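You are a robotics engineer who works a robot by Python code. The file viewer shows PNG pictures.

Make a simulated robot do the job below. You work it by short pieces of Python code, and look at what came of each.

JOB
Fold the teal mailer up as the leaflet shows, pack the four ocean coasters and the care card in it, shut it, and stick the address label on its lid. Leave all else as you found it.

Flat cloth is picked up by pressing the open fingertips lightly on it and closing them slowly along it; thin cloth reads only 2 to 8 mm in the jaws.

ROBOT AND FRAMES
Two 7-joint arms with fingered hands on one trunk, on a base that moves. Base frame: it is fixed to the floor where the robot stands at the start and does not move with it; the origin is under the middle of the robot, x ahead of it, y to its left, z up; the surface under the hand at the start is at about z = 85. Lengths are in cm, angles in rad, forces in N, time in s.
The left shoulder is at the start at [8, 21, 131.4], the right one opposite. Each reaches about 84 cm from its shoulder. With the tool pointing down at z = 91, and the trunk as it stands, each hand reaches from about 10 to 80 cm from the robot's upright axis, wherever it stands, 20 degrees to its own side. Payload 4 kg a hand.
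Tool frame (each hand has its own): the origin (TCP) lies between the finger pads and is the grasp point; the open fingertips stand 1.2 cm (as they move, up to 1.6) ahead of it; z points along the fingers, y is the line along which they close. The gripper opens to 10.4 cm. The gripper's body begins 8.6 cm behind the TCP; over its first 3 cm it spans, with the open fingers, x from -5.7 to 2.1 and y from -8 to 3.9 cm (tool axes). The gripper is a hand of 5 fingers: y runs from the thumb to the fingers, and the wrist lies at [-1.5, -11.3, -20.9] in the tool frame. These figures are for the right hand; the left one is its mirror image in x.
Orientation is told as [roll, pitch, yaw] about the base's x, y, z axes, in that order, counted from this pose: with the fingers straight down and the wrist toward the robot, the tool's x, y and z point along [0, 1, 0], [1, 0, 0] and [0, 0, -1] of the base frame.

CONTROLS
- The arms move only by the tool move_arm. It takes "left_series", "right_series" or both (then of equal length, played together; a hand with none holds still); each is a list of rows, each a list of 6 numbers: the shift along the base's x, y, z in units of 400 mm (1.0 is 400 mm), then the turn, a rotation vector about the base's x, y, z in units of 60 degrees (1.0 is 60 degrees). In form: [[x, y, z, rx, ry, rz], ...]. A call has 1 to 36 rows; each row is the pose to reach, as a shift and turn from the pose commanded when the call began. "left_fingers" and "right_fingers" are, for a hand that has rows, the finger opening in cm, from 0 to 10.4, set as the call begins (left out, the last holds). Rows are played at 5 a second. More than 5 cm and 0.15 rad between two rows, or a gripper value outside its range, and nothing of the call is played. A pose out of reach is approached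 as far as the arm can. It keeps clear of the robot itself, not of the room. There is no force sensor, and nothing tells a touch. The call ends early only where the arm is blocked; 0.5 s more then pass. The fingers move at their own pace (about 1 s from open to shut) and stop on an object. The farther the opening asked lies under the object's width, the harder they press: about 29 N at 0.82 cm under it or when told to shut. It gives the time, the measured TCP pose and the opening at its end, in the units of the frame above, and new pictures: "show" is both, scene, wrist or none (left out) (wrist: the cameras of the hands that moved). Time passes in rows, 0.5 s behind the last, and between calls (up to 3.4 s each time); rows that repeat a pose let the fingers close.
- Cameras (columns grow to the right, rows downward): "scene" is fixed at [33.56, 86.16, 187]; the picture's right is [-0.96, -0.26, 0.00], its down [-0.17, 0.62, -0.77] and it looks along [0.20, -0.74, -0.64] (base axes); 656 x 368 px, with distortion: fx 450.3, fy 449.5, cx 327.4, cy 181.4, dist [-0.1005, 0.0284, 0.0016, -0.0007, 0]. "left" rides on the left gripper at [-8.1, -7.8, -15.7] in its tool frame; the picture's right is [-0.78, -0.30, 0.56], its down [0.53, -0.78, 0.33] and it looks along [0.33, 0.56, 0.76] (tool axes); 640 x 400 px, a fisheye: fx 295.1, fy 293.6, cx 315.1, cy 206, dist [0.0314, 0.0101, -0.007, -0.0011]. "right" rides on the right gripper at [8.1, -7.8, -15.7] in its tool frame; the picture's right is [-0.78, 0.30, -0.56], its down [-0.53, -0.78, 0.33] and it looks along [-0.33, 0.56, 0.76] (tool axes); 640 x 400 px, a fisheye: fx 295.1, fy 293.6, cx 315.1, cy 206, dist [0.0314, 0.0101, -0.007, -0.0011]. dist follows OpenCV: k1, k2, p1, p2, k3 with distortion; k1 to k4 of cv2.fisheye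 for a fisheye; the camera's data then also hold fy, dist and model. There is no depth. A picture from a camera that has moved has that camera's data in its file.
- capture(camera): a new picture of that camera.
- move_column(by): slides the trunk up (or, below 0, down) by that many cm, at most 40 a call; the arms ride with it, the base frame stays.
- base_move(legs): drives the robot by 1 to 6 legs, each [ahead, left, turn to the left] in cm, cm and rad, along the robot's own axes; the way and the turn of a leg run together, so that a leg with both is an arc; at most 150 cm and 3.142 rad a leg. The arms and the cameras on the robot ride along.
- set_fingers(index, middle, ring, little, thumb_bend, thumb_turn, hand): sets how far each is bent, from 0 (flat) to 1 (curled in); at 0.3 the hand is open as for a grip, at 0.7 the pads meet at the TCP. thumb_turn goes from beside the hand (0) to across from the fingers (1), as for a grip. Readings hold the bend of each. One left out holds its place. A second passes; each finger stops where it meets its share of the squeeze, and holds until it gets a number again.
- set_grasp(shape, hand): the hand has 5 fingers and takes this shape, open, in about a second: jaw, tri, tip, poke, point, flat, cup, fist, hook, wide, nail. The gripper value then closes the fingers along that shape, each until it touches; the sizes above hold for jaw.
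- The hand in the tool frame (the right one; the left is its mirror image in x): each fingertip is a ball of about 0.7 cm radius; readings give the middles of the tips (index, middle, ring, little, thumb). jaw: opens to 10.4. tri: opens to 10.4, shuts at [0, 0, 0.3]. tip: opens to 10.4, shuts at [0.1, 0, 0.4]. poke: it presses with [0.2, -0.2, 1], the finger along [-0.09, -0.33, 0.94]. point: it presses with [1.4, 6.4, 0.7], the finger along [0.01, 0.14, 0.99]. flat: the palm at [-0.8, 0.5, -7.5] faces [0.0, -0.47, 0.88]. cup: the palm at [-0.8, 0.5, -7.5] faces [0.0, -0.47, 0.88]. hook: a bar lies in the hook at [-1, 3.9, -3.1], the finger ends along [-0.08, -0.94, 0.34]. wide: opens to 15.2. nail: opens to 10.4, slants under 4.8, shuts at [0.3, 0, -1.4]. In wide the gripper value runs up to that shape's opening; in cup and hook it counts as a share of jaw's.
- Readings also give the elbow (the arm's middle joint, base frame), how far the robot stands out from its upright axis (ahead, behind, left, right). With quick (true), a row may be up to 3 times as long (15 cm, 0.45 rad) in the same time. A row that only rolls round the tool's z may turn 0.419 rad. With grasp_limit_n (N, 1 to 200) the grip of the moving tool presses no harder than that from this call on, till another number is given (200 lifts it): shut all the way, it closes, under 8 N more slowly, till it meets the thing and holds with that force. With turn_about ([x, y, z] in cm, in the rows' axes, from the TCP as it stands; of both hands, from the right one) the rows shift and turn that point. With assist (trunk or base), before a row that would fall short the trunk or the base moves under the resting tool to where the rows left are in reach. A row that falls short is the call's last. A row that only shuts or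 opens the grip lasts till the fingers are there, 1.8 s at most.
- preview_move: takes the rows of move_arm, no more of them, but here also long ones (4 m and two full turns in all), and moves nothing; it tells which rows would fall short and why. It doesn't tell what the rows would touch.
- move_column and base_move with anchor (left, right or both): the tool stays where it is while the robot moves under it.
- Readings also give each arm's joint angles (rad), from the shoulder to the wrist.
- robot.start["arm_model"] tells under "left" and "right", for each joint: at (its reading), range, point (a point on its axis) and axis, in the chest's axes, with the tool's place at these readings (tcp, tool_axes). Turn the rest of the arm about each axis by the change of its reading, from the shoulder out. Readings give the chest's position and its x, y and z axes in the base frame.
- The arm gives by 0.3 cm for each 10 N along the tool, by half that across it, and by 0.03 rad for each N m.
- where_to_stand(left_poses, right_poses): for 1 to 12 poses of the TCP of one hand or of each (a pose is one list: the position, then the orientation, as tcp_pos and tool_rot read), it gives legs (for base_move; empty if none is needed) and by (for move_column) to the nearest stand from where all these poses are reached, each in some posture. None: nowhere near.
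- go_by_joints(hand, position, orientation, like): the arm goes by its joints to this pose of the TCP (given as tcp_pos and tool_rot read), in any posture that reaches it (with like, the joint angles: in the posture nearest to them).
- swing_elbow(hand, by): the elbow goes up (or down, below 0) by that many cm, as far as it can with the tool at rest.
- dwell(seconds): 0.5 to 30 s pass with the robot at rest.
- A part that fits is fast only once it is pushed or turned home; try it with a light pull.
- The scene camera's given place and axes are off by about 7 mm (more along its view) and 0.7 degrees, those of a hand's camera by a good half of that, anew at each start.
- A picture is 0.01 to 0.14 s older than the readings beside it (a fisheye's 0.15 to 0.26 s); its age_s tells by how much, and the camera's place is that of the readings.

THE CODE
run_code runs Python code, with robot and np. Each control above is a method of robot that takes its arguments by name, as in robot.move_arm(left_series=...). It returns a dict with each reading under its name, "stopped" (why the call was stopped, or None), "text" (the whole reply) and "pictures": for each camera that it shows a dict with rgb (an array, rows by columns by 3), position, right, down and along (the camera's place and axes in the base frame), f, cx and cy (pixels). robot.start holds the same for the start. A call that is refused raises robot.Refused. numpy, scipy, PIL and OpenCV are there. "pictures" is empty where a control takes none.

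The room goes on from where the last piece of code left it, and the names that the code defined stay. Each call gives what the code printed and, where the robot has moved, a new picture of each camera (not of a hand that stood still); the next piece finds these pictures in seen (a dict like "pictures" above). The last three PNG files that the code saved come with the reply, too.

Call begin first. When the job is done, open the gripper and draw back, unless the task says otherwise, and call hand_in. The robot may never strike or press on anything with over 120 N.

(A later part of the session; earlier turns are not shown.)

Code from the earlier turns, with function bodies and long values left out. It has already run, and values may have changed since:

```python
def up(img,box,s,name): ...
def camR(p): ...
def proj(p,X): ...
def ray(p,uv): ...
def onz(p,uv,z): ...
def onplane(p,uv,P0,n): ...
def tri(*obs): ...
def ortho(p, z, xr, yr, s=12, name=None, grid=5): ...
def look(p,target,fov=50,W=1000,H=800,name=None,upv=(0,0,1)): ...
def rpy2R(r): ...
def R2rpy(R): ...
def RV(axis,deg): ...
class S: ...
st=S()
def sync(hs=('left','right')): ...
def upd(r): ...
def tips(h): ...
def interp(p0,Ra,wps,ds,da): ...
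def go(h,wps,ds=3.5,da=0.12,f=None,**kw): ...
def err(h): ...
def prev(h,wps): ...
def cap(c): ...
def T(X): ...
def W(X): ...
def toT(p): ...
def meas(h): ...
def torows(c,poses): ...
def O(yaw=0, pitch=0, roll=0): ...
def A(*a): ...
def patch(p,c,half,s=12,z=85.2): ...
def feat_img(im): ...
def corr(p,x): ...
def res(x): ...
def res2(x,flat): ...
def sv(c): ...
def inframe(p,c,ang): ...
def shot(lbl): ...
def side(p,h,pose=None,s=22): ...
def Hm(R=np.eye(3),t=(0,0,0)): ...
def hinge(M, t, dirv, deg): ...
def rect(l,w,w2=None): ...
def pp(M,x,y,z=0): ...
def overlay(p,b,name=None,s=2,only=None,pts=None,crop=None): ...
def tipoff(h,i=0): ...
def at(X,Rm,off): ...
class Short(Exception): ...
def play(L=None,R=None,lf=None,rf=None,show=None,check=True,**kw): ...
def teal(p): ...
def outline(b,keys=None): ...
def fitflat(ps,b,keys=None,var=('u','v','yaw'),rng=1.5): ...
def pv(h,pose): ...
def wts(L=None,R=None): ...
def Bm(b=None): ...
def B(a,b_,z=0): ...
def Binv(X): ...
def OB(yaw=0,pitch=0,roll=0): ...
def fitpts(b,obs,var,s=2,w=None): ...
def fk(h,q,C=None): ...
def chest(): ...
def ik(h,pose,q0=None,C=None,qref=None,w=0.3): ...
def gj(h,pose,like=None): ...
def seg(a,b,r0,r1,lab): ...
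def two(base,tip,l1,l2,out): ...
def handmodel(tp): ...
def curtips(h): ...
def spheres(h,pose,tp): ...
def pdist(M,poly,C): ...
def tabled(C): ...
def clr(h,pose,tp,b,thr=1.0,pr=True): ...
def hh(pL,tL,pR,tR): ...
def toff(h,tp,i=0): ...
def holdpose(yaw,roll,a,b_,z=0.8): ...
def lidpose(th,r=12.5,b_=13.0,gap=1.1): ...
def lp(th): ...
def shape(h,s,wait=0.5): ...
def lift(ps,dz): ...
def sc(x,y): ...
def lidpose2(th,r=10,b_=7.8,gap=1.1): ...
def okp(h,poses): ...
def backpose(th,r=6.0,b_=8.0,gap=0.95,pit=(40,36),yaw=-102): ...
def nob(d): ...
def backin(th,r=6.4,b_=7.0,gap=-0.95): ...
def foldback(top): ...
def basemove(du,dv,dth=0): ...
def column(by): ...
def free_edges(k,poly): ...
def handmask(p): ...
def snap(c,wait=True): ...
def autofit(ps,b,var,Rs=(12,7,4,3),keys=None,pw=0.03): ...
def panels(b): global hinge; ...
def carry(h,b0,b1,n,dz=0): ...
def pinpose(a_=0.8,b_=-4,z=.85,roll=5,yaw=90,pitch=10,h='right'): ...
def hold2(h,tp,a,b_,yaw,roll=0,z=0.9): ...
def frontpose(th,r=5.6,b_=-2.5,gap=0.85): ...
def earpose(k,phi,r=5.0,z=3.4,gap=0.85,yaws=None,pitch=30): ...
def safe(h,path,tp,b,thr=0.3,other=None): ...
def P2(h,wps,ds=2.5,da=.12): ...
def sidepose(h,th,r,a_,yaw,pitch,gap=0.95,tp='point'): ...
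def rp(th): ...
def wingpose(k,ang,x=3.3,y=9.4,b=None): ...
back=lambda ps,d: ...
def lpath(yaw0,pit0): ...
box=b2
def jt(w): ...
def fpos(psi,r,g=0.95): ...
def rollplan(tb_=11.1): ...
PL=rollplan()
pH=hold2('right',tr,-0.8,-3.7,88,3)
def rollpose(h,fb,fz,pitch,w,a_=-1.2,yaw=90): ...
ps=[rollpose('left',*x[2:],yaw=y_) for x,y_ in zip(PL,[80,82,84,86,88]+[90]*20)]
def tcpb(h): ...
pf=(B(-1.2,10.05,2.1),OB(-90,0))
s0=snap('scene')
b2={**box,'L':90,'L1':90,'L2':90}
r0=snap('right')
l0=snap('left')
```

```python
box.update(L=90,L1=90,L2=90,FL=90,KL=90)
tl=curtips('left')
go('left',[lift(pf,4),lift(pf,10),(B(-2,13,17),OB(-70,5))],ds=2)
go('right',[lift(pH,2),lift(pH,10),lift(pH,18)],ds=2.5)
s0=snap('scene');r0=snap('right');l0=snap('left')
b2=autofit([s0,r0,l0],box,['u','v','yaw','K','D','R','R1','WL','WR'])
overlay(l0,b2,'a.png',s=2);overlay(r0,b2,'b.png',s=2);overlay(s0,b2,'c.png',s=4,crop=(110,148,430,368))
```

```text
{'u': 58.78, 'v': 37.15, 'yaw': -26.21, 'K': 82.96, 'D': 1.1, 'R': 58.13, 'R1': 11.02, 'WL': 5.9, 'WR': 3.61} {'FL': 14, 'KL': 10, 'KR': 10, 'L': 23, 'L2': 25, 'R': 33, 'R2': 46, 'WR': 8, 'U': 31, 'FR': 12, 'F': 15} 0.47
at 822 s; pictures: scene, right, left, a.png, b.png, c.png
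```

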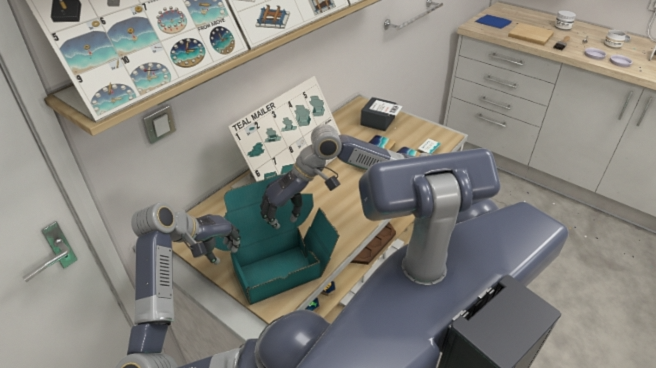

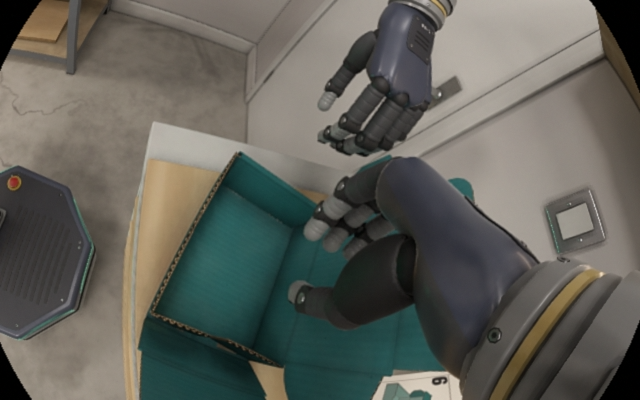

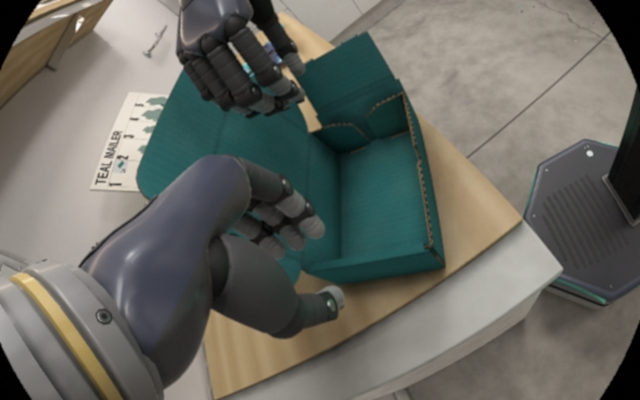

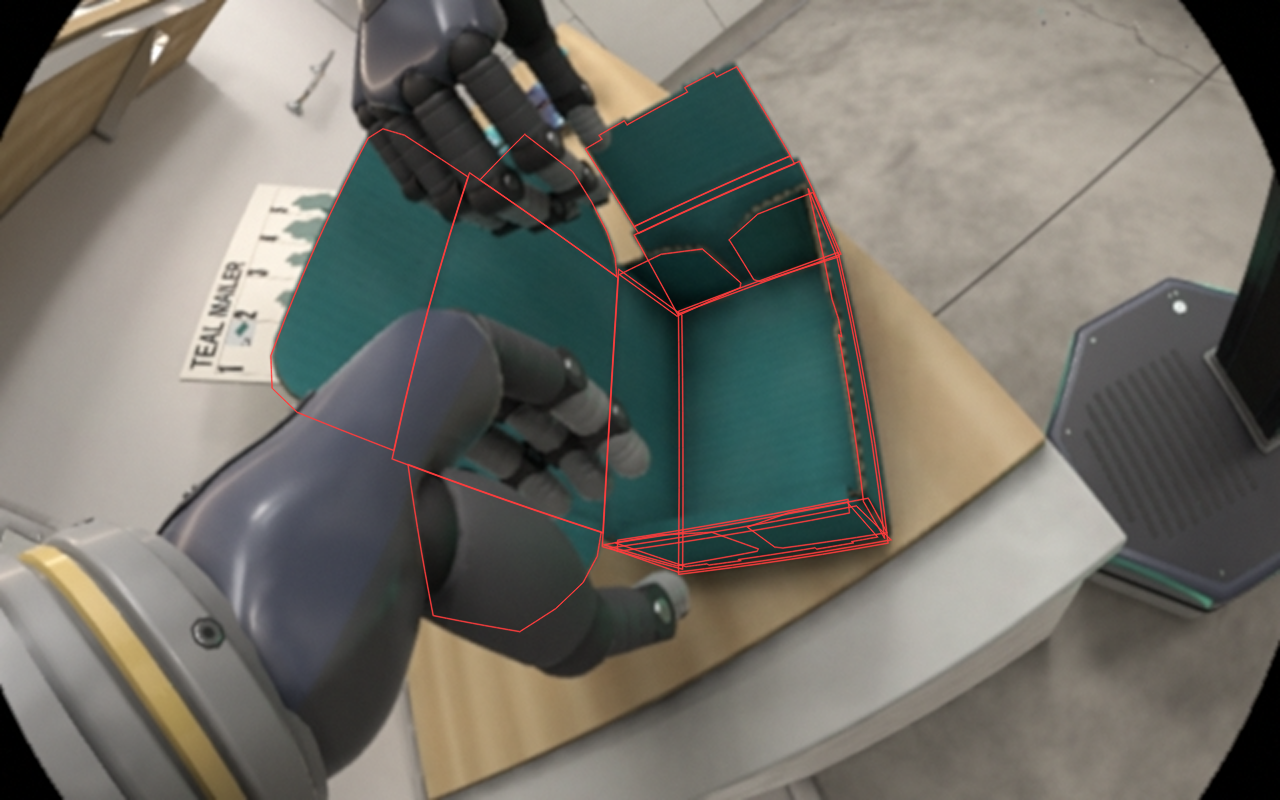

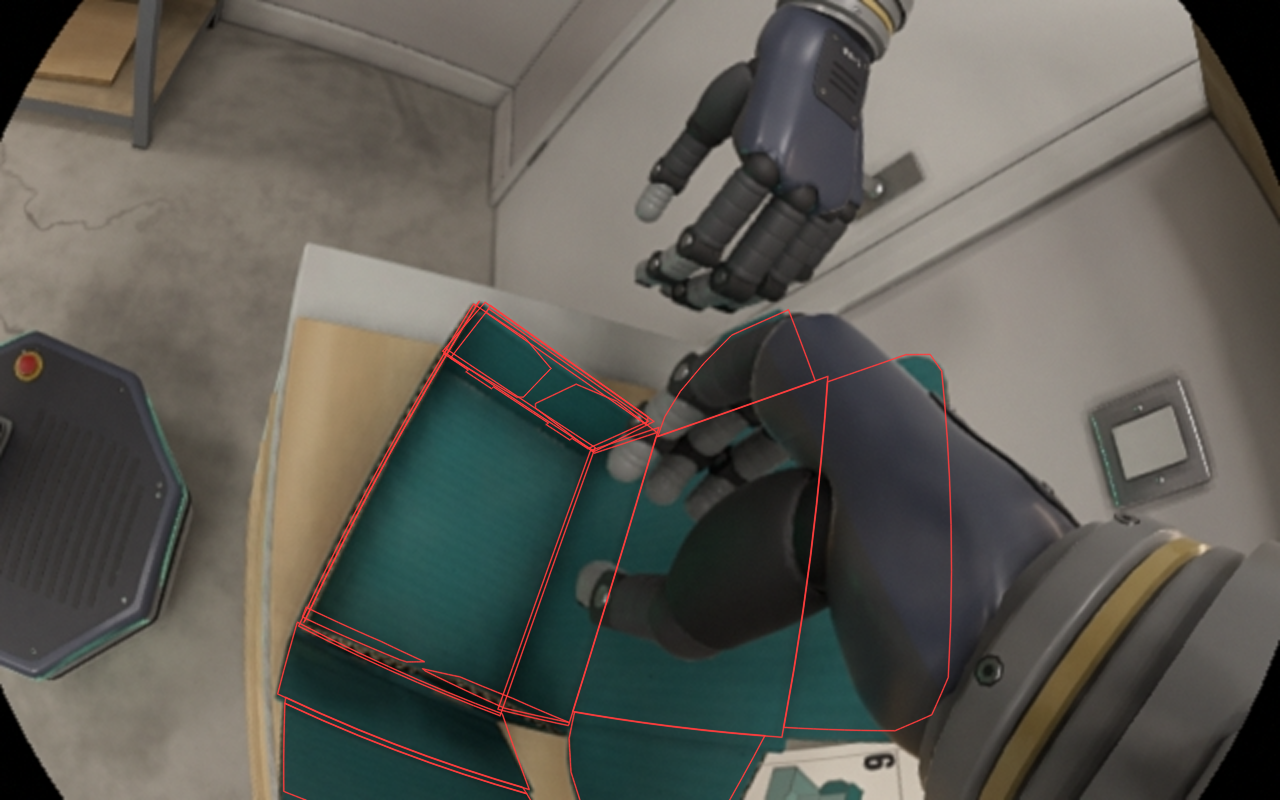

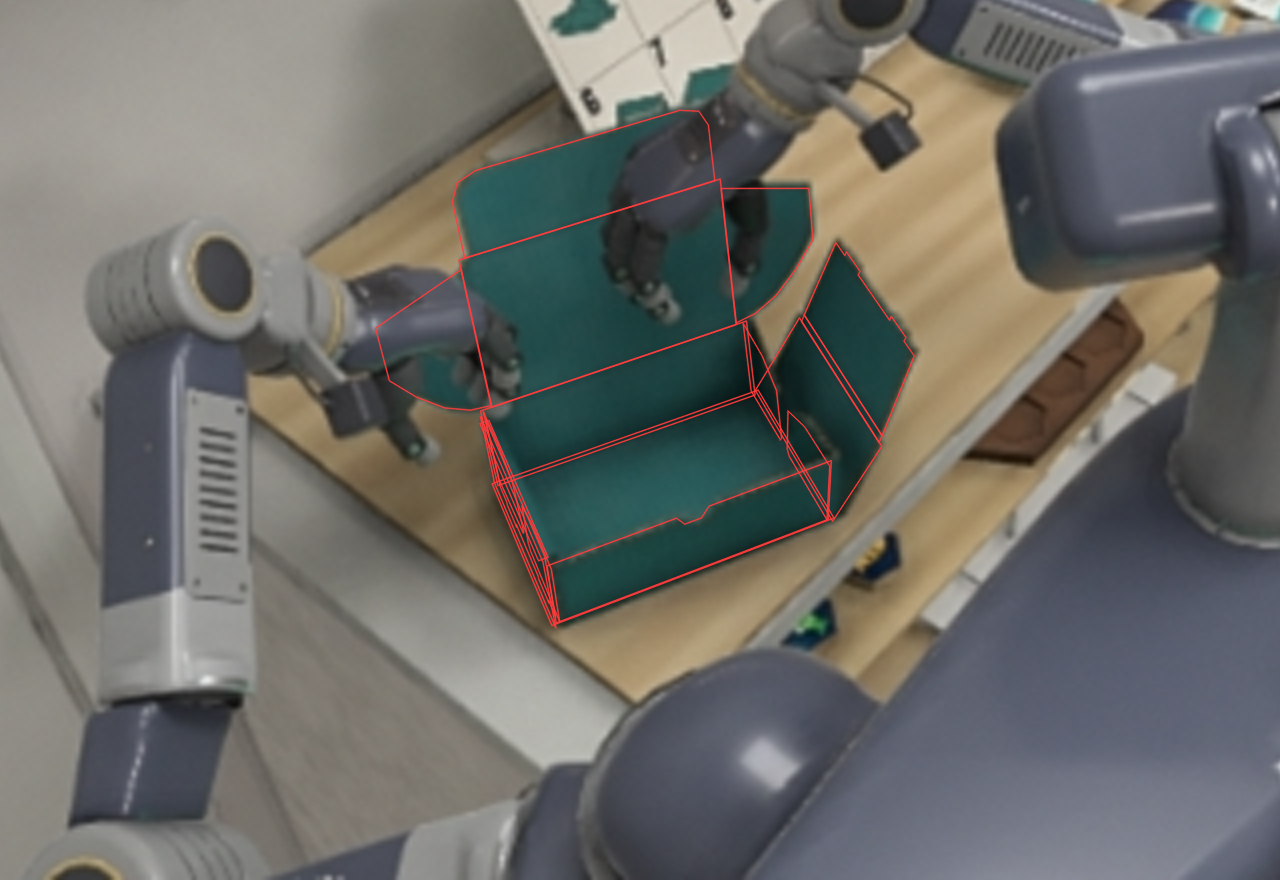

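```python
box.update(F=87,K=84,D=0)
ps=[rollpose('right',*x[2:]) for x in PL]
for (ph,psi,fb,fz,pt,w),p_ in zip(PL,ps):
    c={k:v for k,v in clr('right',p_,jt(w),{**box,'R':ph,'R1':psi/2,'R2':psi/2},1.0).items() if k[0]!='R' and 'tip' not in k}
    if c: print(psi,c)
pre=rollpose('right',21.0,8.9,45,5.4)
print(clr('right',pre,jt(5.4),box,1.5))
path=P2('right',[(B(-1.2,-22,21),OB(90,15)),(B(-1.2,-25,14),OB(90,35)),pre],3)
safe('right',path,jt(5.4),box,0.8)
print(okp('right',path+ps))
q=None
for p_ in [pre]+ps[::3]:
    q,e,el=ik('right',p_,q);print(round(e,2),q.round(2),el[3].round(0))
tl=jt(3.0)
pHL=hold2('left',tl,-0.8,3.7,-88,-3);print(nob(clr('left',pHL,tl,box,1.5)),pv('left',pHL),[Binv(pHL[0]+pHL[1]@toff('left',tl,i)).round(2) for i in range(5)])
print([Binv(pH[0]+pH[1]@toff('right',tl,i)).round(2) for i in range(5)])
```

```text
180 {'FR:index': 0.9, 'FR:middle': 0.9}
{}
every row is in reach
0.0 [ 1.2   0.6  -0.88  1.36  1.91 -1.72 -1.41] [14. 10. 93.]
0.0 [ 1.17  0.58 -0.89  1.39  1.89 -1.67 -1.39] [14. 10. 92.]
0.0 [ 1.08  0.57 -0.91  1.52  1.87 -1.52 -1.26] [15. 11. 92.]
0.0 [ 0.98  0.59 -0.94  1.59  1.79 -1.39 -1.18] [17. 11. 93.]
0.0 [ 0.88  0.7  -1.02  1.64  1.59 -1.33 -0.98] [20.  8. 95.]
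0.0 [ 0.8   0.79 -1.09  1.64  1.43 -1.34 -0.83] [22.  7. 97.]
0.0 [ 0.75  0.85 -1.14  1.63  1.34 -1.37 -0.74] [24.  6. 98.]
0.0 [ 0.73  0.89 -1.18  1.62  1.28 -1.41 -0.7 ] [25.  6. 99.]
{'base:index': 1.2, 'base:thumb': 1.5, 'base:middle': 1.1, 'base:ring': 1.5, 'FL:thumb': 1.0, 'L:thumb': 1.3, 'L1:thumb': 0.9, 'L2:thumb': 0.8, 'table:index': 1.4, 'table:middle': 1.3} every row is in reach [array([-1.02,  1.43,  0.9 ]), array([0.68, 1.51, 0.81]), array([2.3 , 1.48, 1.13]), array([3.88, 1.34, 2.26]), array([-0.58,  5.97,  0.9 ])]
[array([-1.02, -1.4 ,  0.9 ]), array([ 0.68, -1.48,  0.99]), array([ 2.26, -1.46,  1.47]), array([ 3.71, -1.34,  2.76]), array([-0.6 , -5.93,  0.88])]
at 822 s; pictures: scene
```

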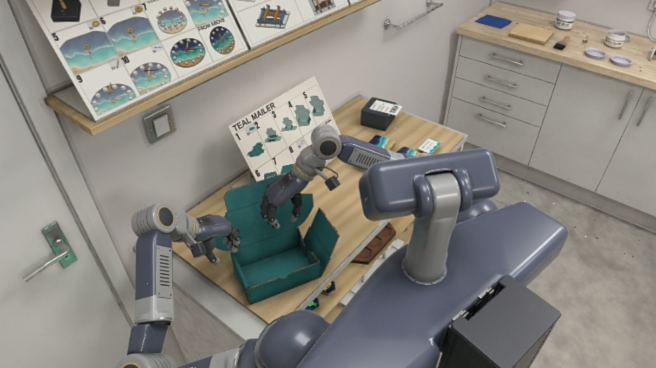

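```python
play(R=path,rf=5.4,grasp_limit_n=28)
pHL=hold2('left',tl,-0.8,3.6,-88,3)
pth=P2('left',[lift(pHL,14),lift(pHL,1.5)],2.5)
safe('left',pth,tl,box,0.3,other=(st.cmd['right'],jt(5.4)))
play(L=pth,lf=3.0)
go('left',[lift(pHL,-0.9)],ds=0.8);print(err('left'))
play(R=P2('right',ps[:10],1.0))
play(R=P2('right',ps[10:12],0.8),rf=5.1)
print(err('right'),curtips('right'),st.r['right_gripper_width'])
s0=snap('scene');r0=snap('right');l0=snap('left')
b2={**box,'R':90,'R1':52,'R2':52}
overlay(l0,b2,'a.png',s=2);overlay(r0,b2,'b.png',s=2);overlay(s0,b2,'c.png',s=4,crop=(110,148,430,368))
```

```text
(array([-0.12,  0.16,  0.91]), array([ 0.05, -0.32, -0.19]))
(array([-0.17,  0.01,  0.11]), array([ 0.07, -0.09, -0.08])) [[ 0.59  3.33  0.4 ]
 [-1.12  3.27  0.4 ]
 [-2.72  3.32  0.01]
 [-4.33  3.55 -1.22]
 [ 0.01 -3.51  0.29]] 5.22
at 838 s; pictures: scene, right, left, a.png, b.png, c.png
```

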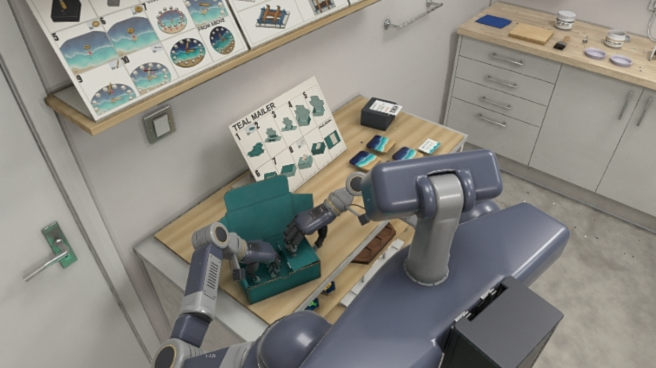

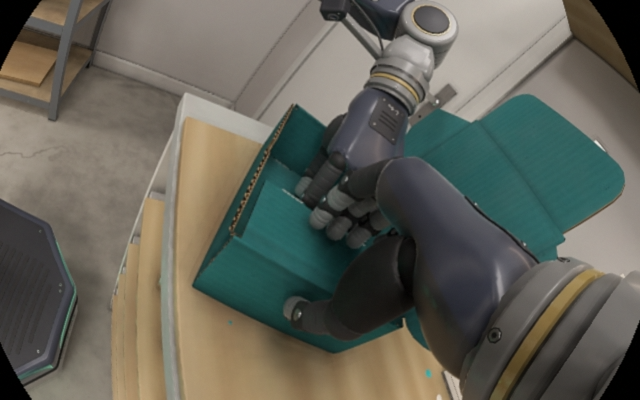

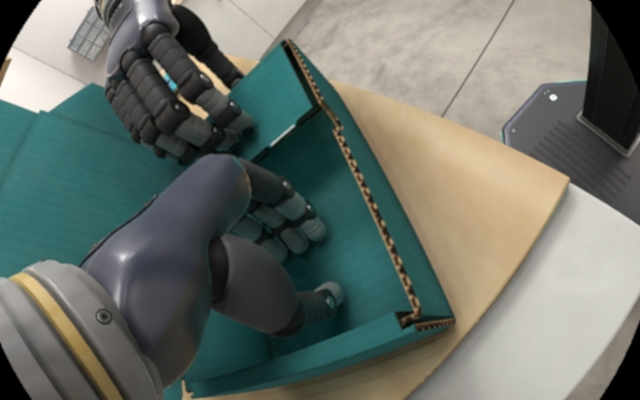

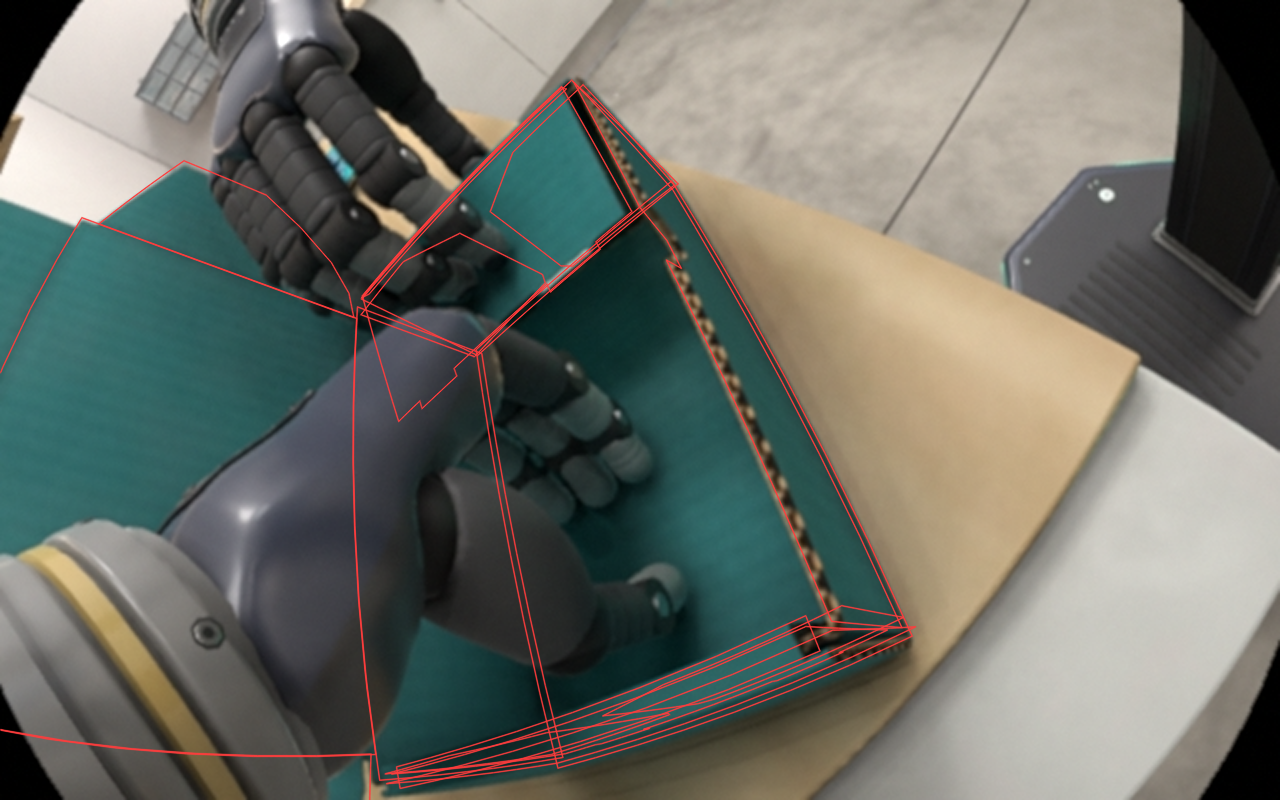

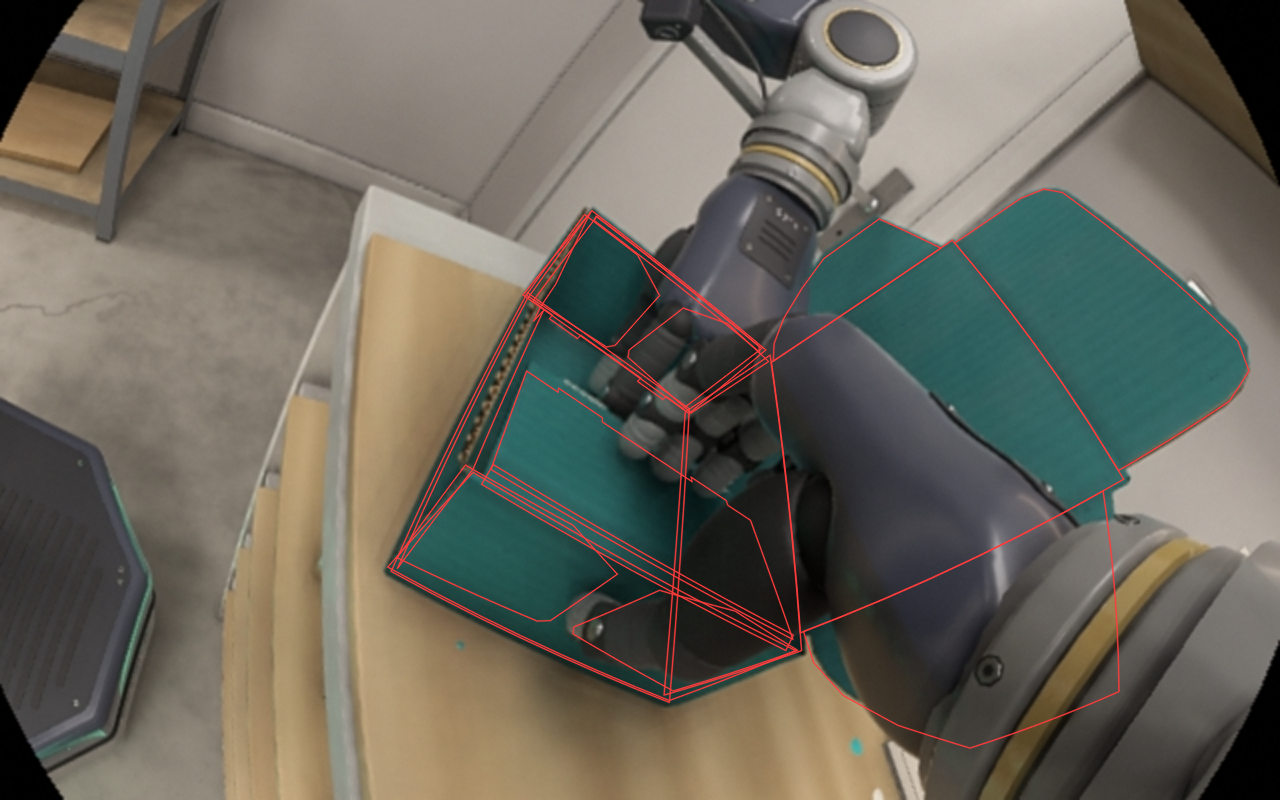

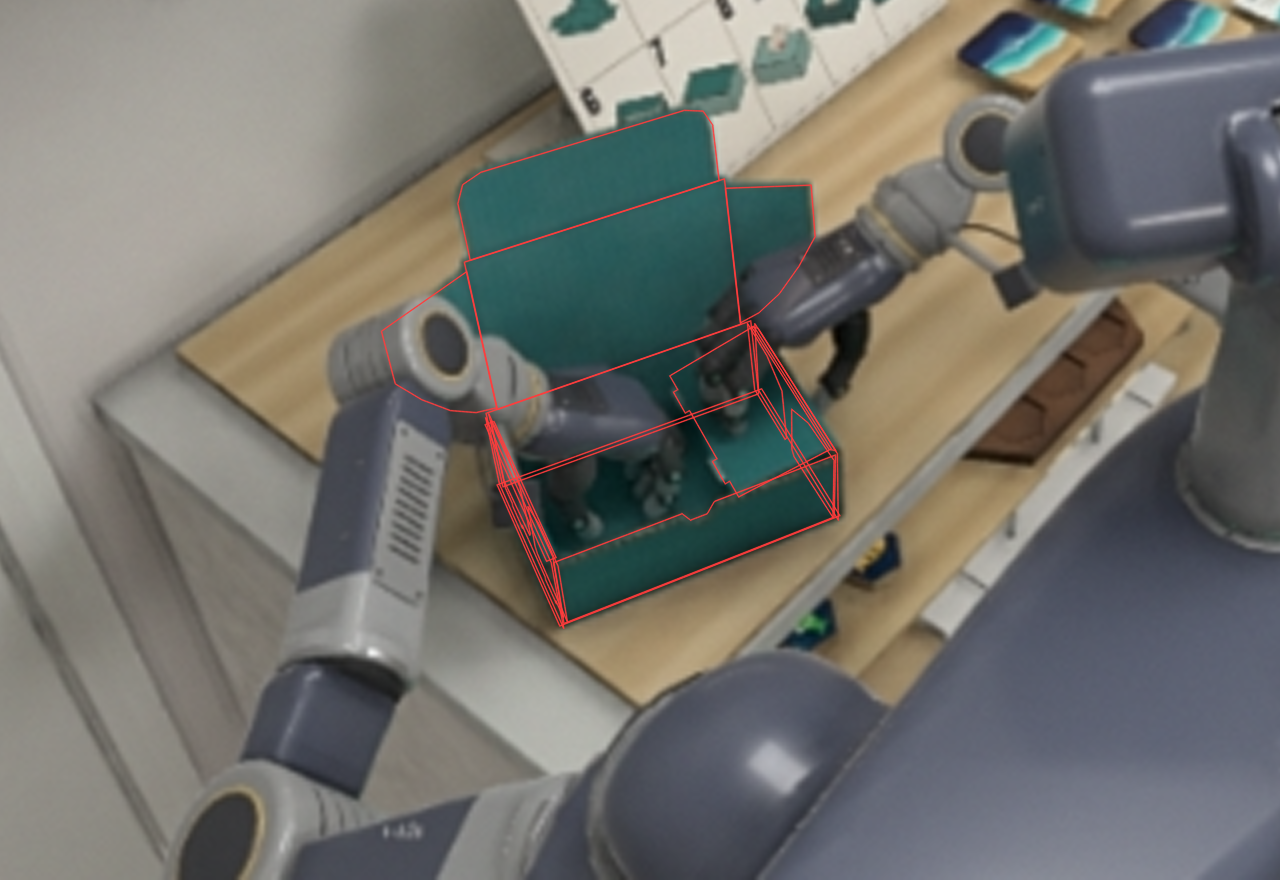

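```python
for i in range(13,18):
    play(R=P2('right',ps[i:i+1],0.6),rf=PL[i-1][5])
    print(PL[i][1],err('right')[0],st.r['right_gripper_width'])
play(R=[st.cmd['right']],rf=PL[17][5])
play(R=P2('right',ps[18:19],0.4),rf=1.9)
print(tcpb('right'),st.r['right_gripper_width'],[Binv(t).round(2) for t in tips('right')])
pf=(B(-1.2,-10.05,2.1),OB(90,0))
play(R=P2('right',[pf],0.4),rf=1.1)
print(tcpb('right'),st.r['right_gripper_width'],[Binv(t).round(2) for t in tips('right')])
play(R=[pf]*3,rf=0,grasp_limit_n=28)
print(tcpb('right'),st.r['right_gripper_width'],[Binv(t).round(2) for t in tips('right')],err('right'))
l1=snap('left');overlay(l1,b2,'a.png',s=3,only=[],crop=(120,20,420,250))
play(R=[pf]*3,rf=3.5)
l0=snap('left');overlay(l0,b2,'b.png',s=3,only=[],crop=(120,20,420,250))
```

```text
120 [ 0.03 -0.18  0.26] 4.77
130 [-0.11  0.06  0.18] 4.8
140 [-0.   -0.1   0.27] 4.01
150 [-0.06  0.02  0.19] 3.54
160 [-0.28 -0.3   0.1 ] 3.04
[-1.39 -9.59  2.98] 2.33 [array([-2.07, -7.85,  2.68]), array([-0.33, -7.73,  2.76]), array([ 1.48, -7.79,  3.09]), array([ 2.85, -7.84,  4.17]), array([ -1.44, -11.11,   2.7 ])]
[-1.33 -9.7   2.9 ] 2.17 [array([-1.85, -7.94,  2.68]), array([-0.26, -7.76,  2.65]), array([ 1.31, -7.95,  3.04]), array([ 3.01, -8.1 ,  4.06]), array([ -1.23, -11.06,   2.71])]
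[-1.33 -9.72  2.9 ] 2.17 [array([-1.85, -7.95,  2.68]), array([-0.26, -7.77,  2.66]), array([ 1.31, -7.97,  3.04]), array([ 3.01, -8.12,  4.06]), array([ -1.23, -11.07,   2.71])] (array([0.03, 0.36, 0.8 ]), array([ 0.63, -0.68,  0.05]))
at 849 s; pictures: scene, right, a.png, b.png
```

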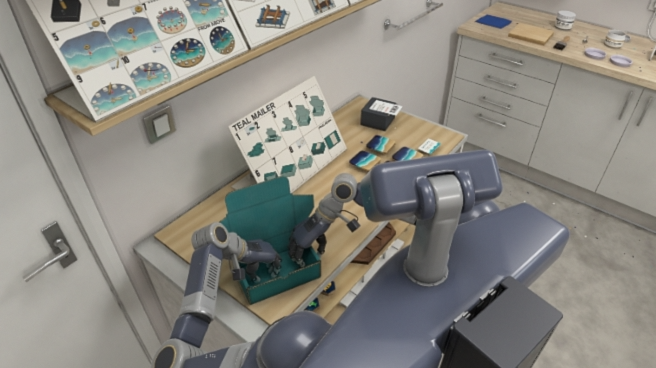

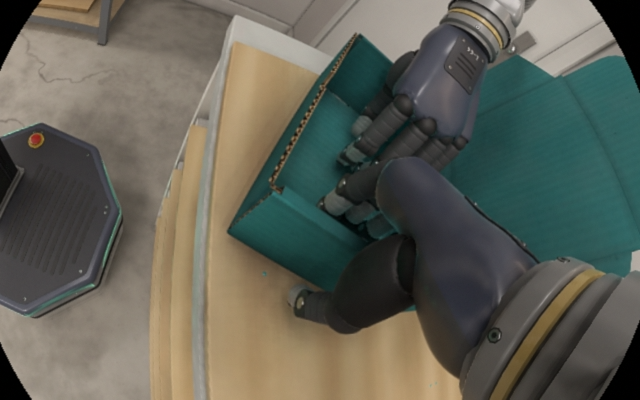

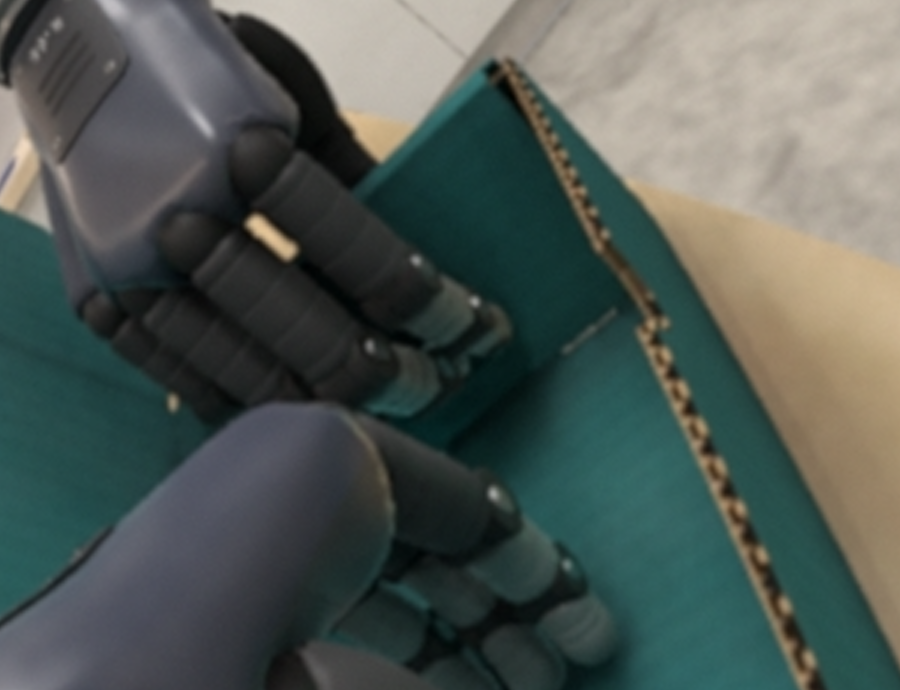

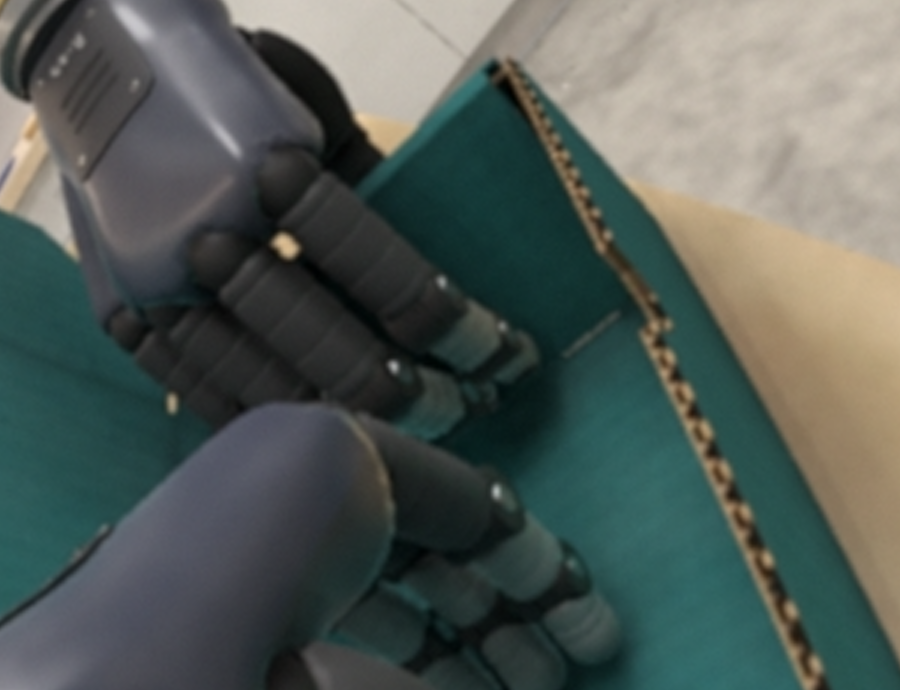

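```python
print(tcpb('right'),st.r['right_gripper_width'],[Binv(t).round(2) for t in tips('right')],err('right'))
p1=(B(-1.2,-9.65,1.9),OB(90,0))
play(R=[p1]*2)
play(R=[p1,lift(p1,.15)],rf=2.0)
print(tcpb('right'),st.r['right_gripper_width'],[Binv(t).round(2) for t in tips('right')],err('right'))
play(R=[(B(-1.2,-9.8,2.2),OB(90,0)),(B(-1.2,-9.95,2.3),OB(90,0)),(B(-1.2,-10.05,2.35),OB(90,0))],rf=0)
print(tcpb('right'),st.r['right_gripper_width'],[Binv(t).round(2) for t in tips('right')],err('right'))
l1=snap('left');overlay(l1,b2,'a.png',s=3,only=[],crop=(120,20,420,250))
```

```text
[-1.3  -9.92  2.16] 3.76 [array([-1.93, -7.2 ,  1.81]), array([-0.26, -7.37,  1.71]), array([ 1.45, -7.48,  2.09]), array([ 3.07, -7.18,  3.31]), array([ -1.27, -12.41,   1.78])] (array([-0.03,  0.16,  0.06]), array([0.15, 0.05, 0.05]))
[-1.25 -9.88  1.79] 1.97 [array([-1.9 , -8.4 ,  1.48]), array([-0.1 , -8.16,  1.46]), array([ 1.54, -8.32,  1.85]), array([ 3.  , -8.19,  2.98]), array([ -1.28, -11.07,   1.66])] (array([-0.15, -0.19, -0.26]), array([-0.11,  0.18, -0.  ]))
[ -1.18 -10.22   2.07] 1.03 [array([-1.78, -9.11,  1.64]), array([-0.14, -9.05,  1.89]), array([ 1.5 , -8.84,  2.12]), array([ 3.15, -8.99,  3.26]), array([ -1.25, -10.92,   2.02])] (array([-0.06, -0.17, -0.28]), array([-0.05,  0.15,  0.11]))
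at 853 s; pictures: scene, right, a.png
```

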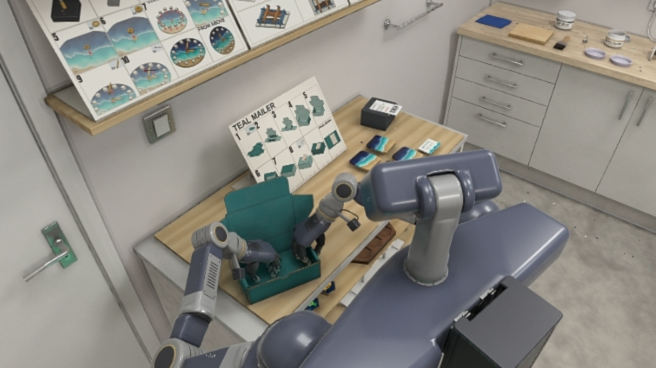

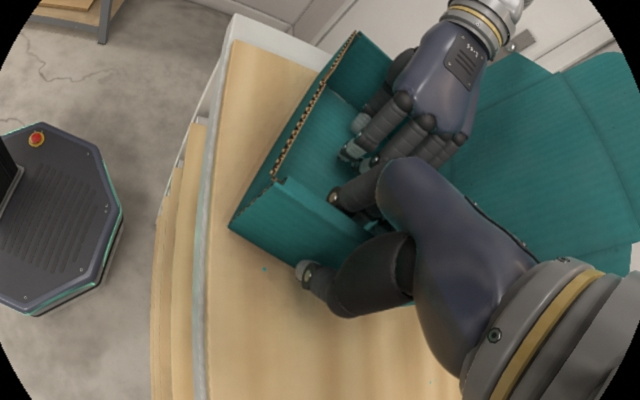

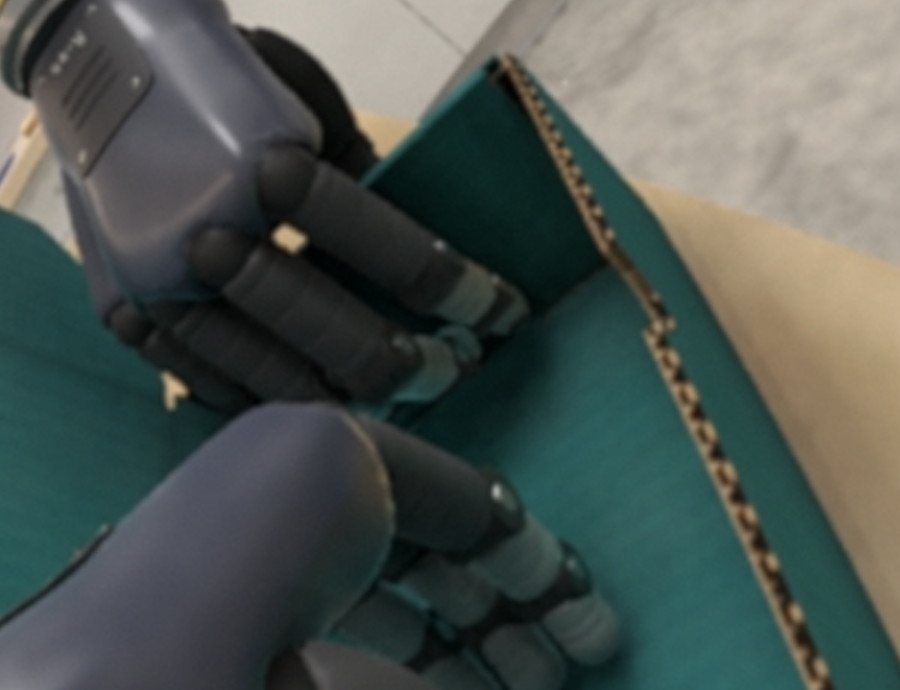

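```python
p2=(B(-1.2,-10.15,1.8),OB(90,0))
play(R=[p2]*2);print(tcpb('right'),st.r['right_gripper_width'],err('right'))
play(R=[p2]*3,rf=3.5)
l1=snap('left');overlay(l1,b2,'a.png',s=3,only=[],crop=(120,20,420,250))
box.update(R=90,R1=90,R2=90,FR=90,KR=90)
go('right',[lift(p2,4),lift(p2,10),(B(-4,-16,16),OB(70,0))],ds=2)
go('left',[lift(pHL,2),lift(pHL,10),(B(-4,14,16),OB(-70,0))],ds=2.5)
s0=snap('scene');r0=snap('right');l0=snap('left')
overlay(l0,b2,'b.png',s=2,only=[]);overlay(r0,b2,'c.png',s=2,only=[])
```

```text
[ -1.17 -10.17   1.89] 0.85 (array([ 0.02, -0.03,  0.09]), array([ 0.18, -0.15,  0.05]))
at 863 s; pictures: scene, right, left, a.png, b.png, c.png
```

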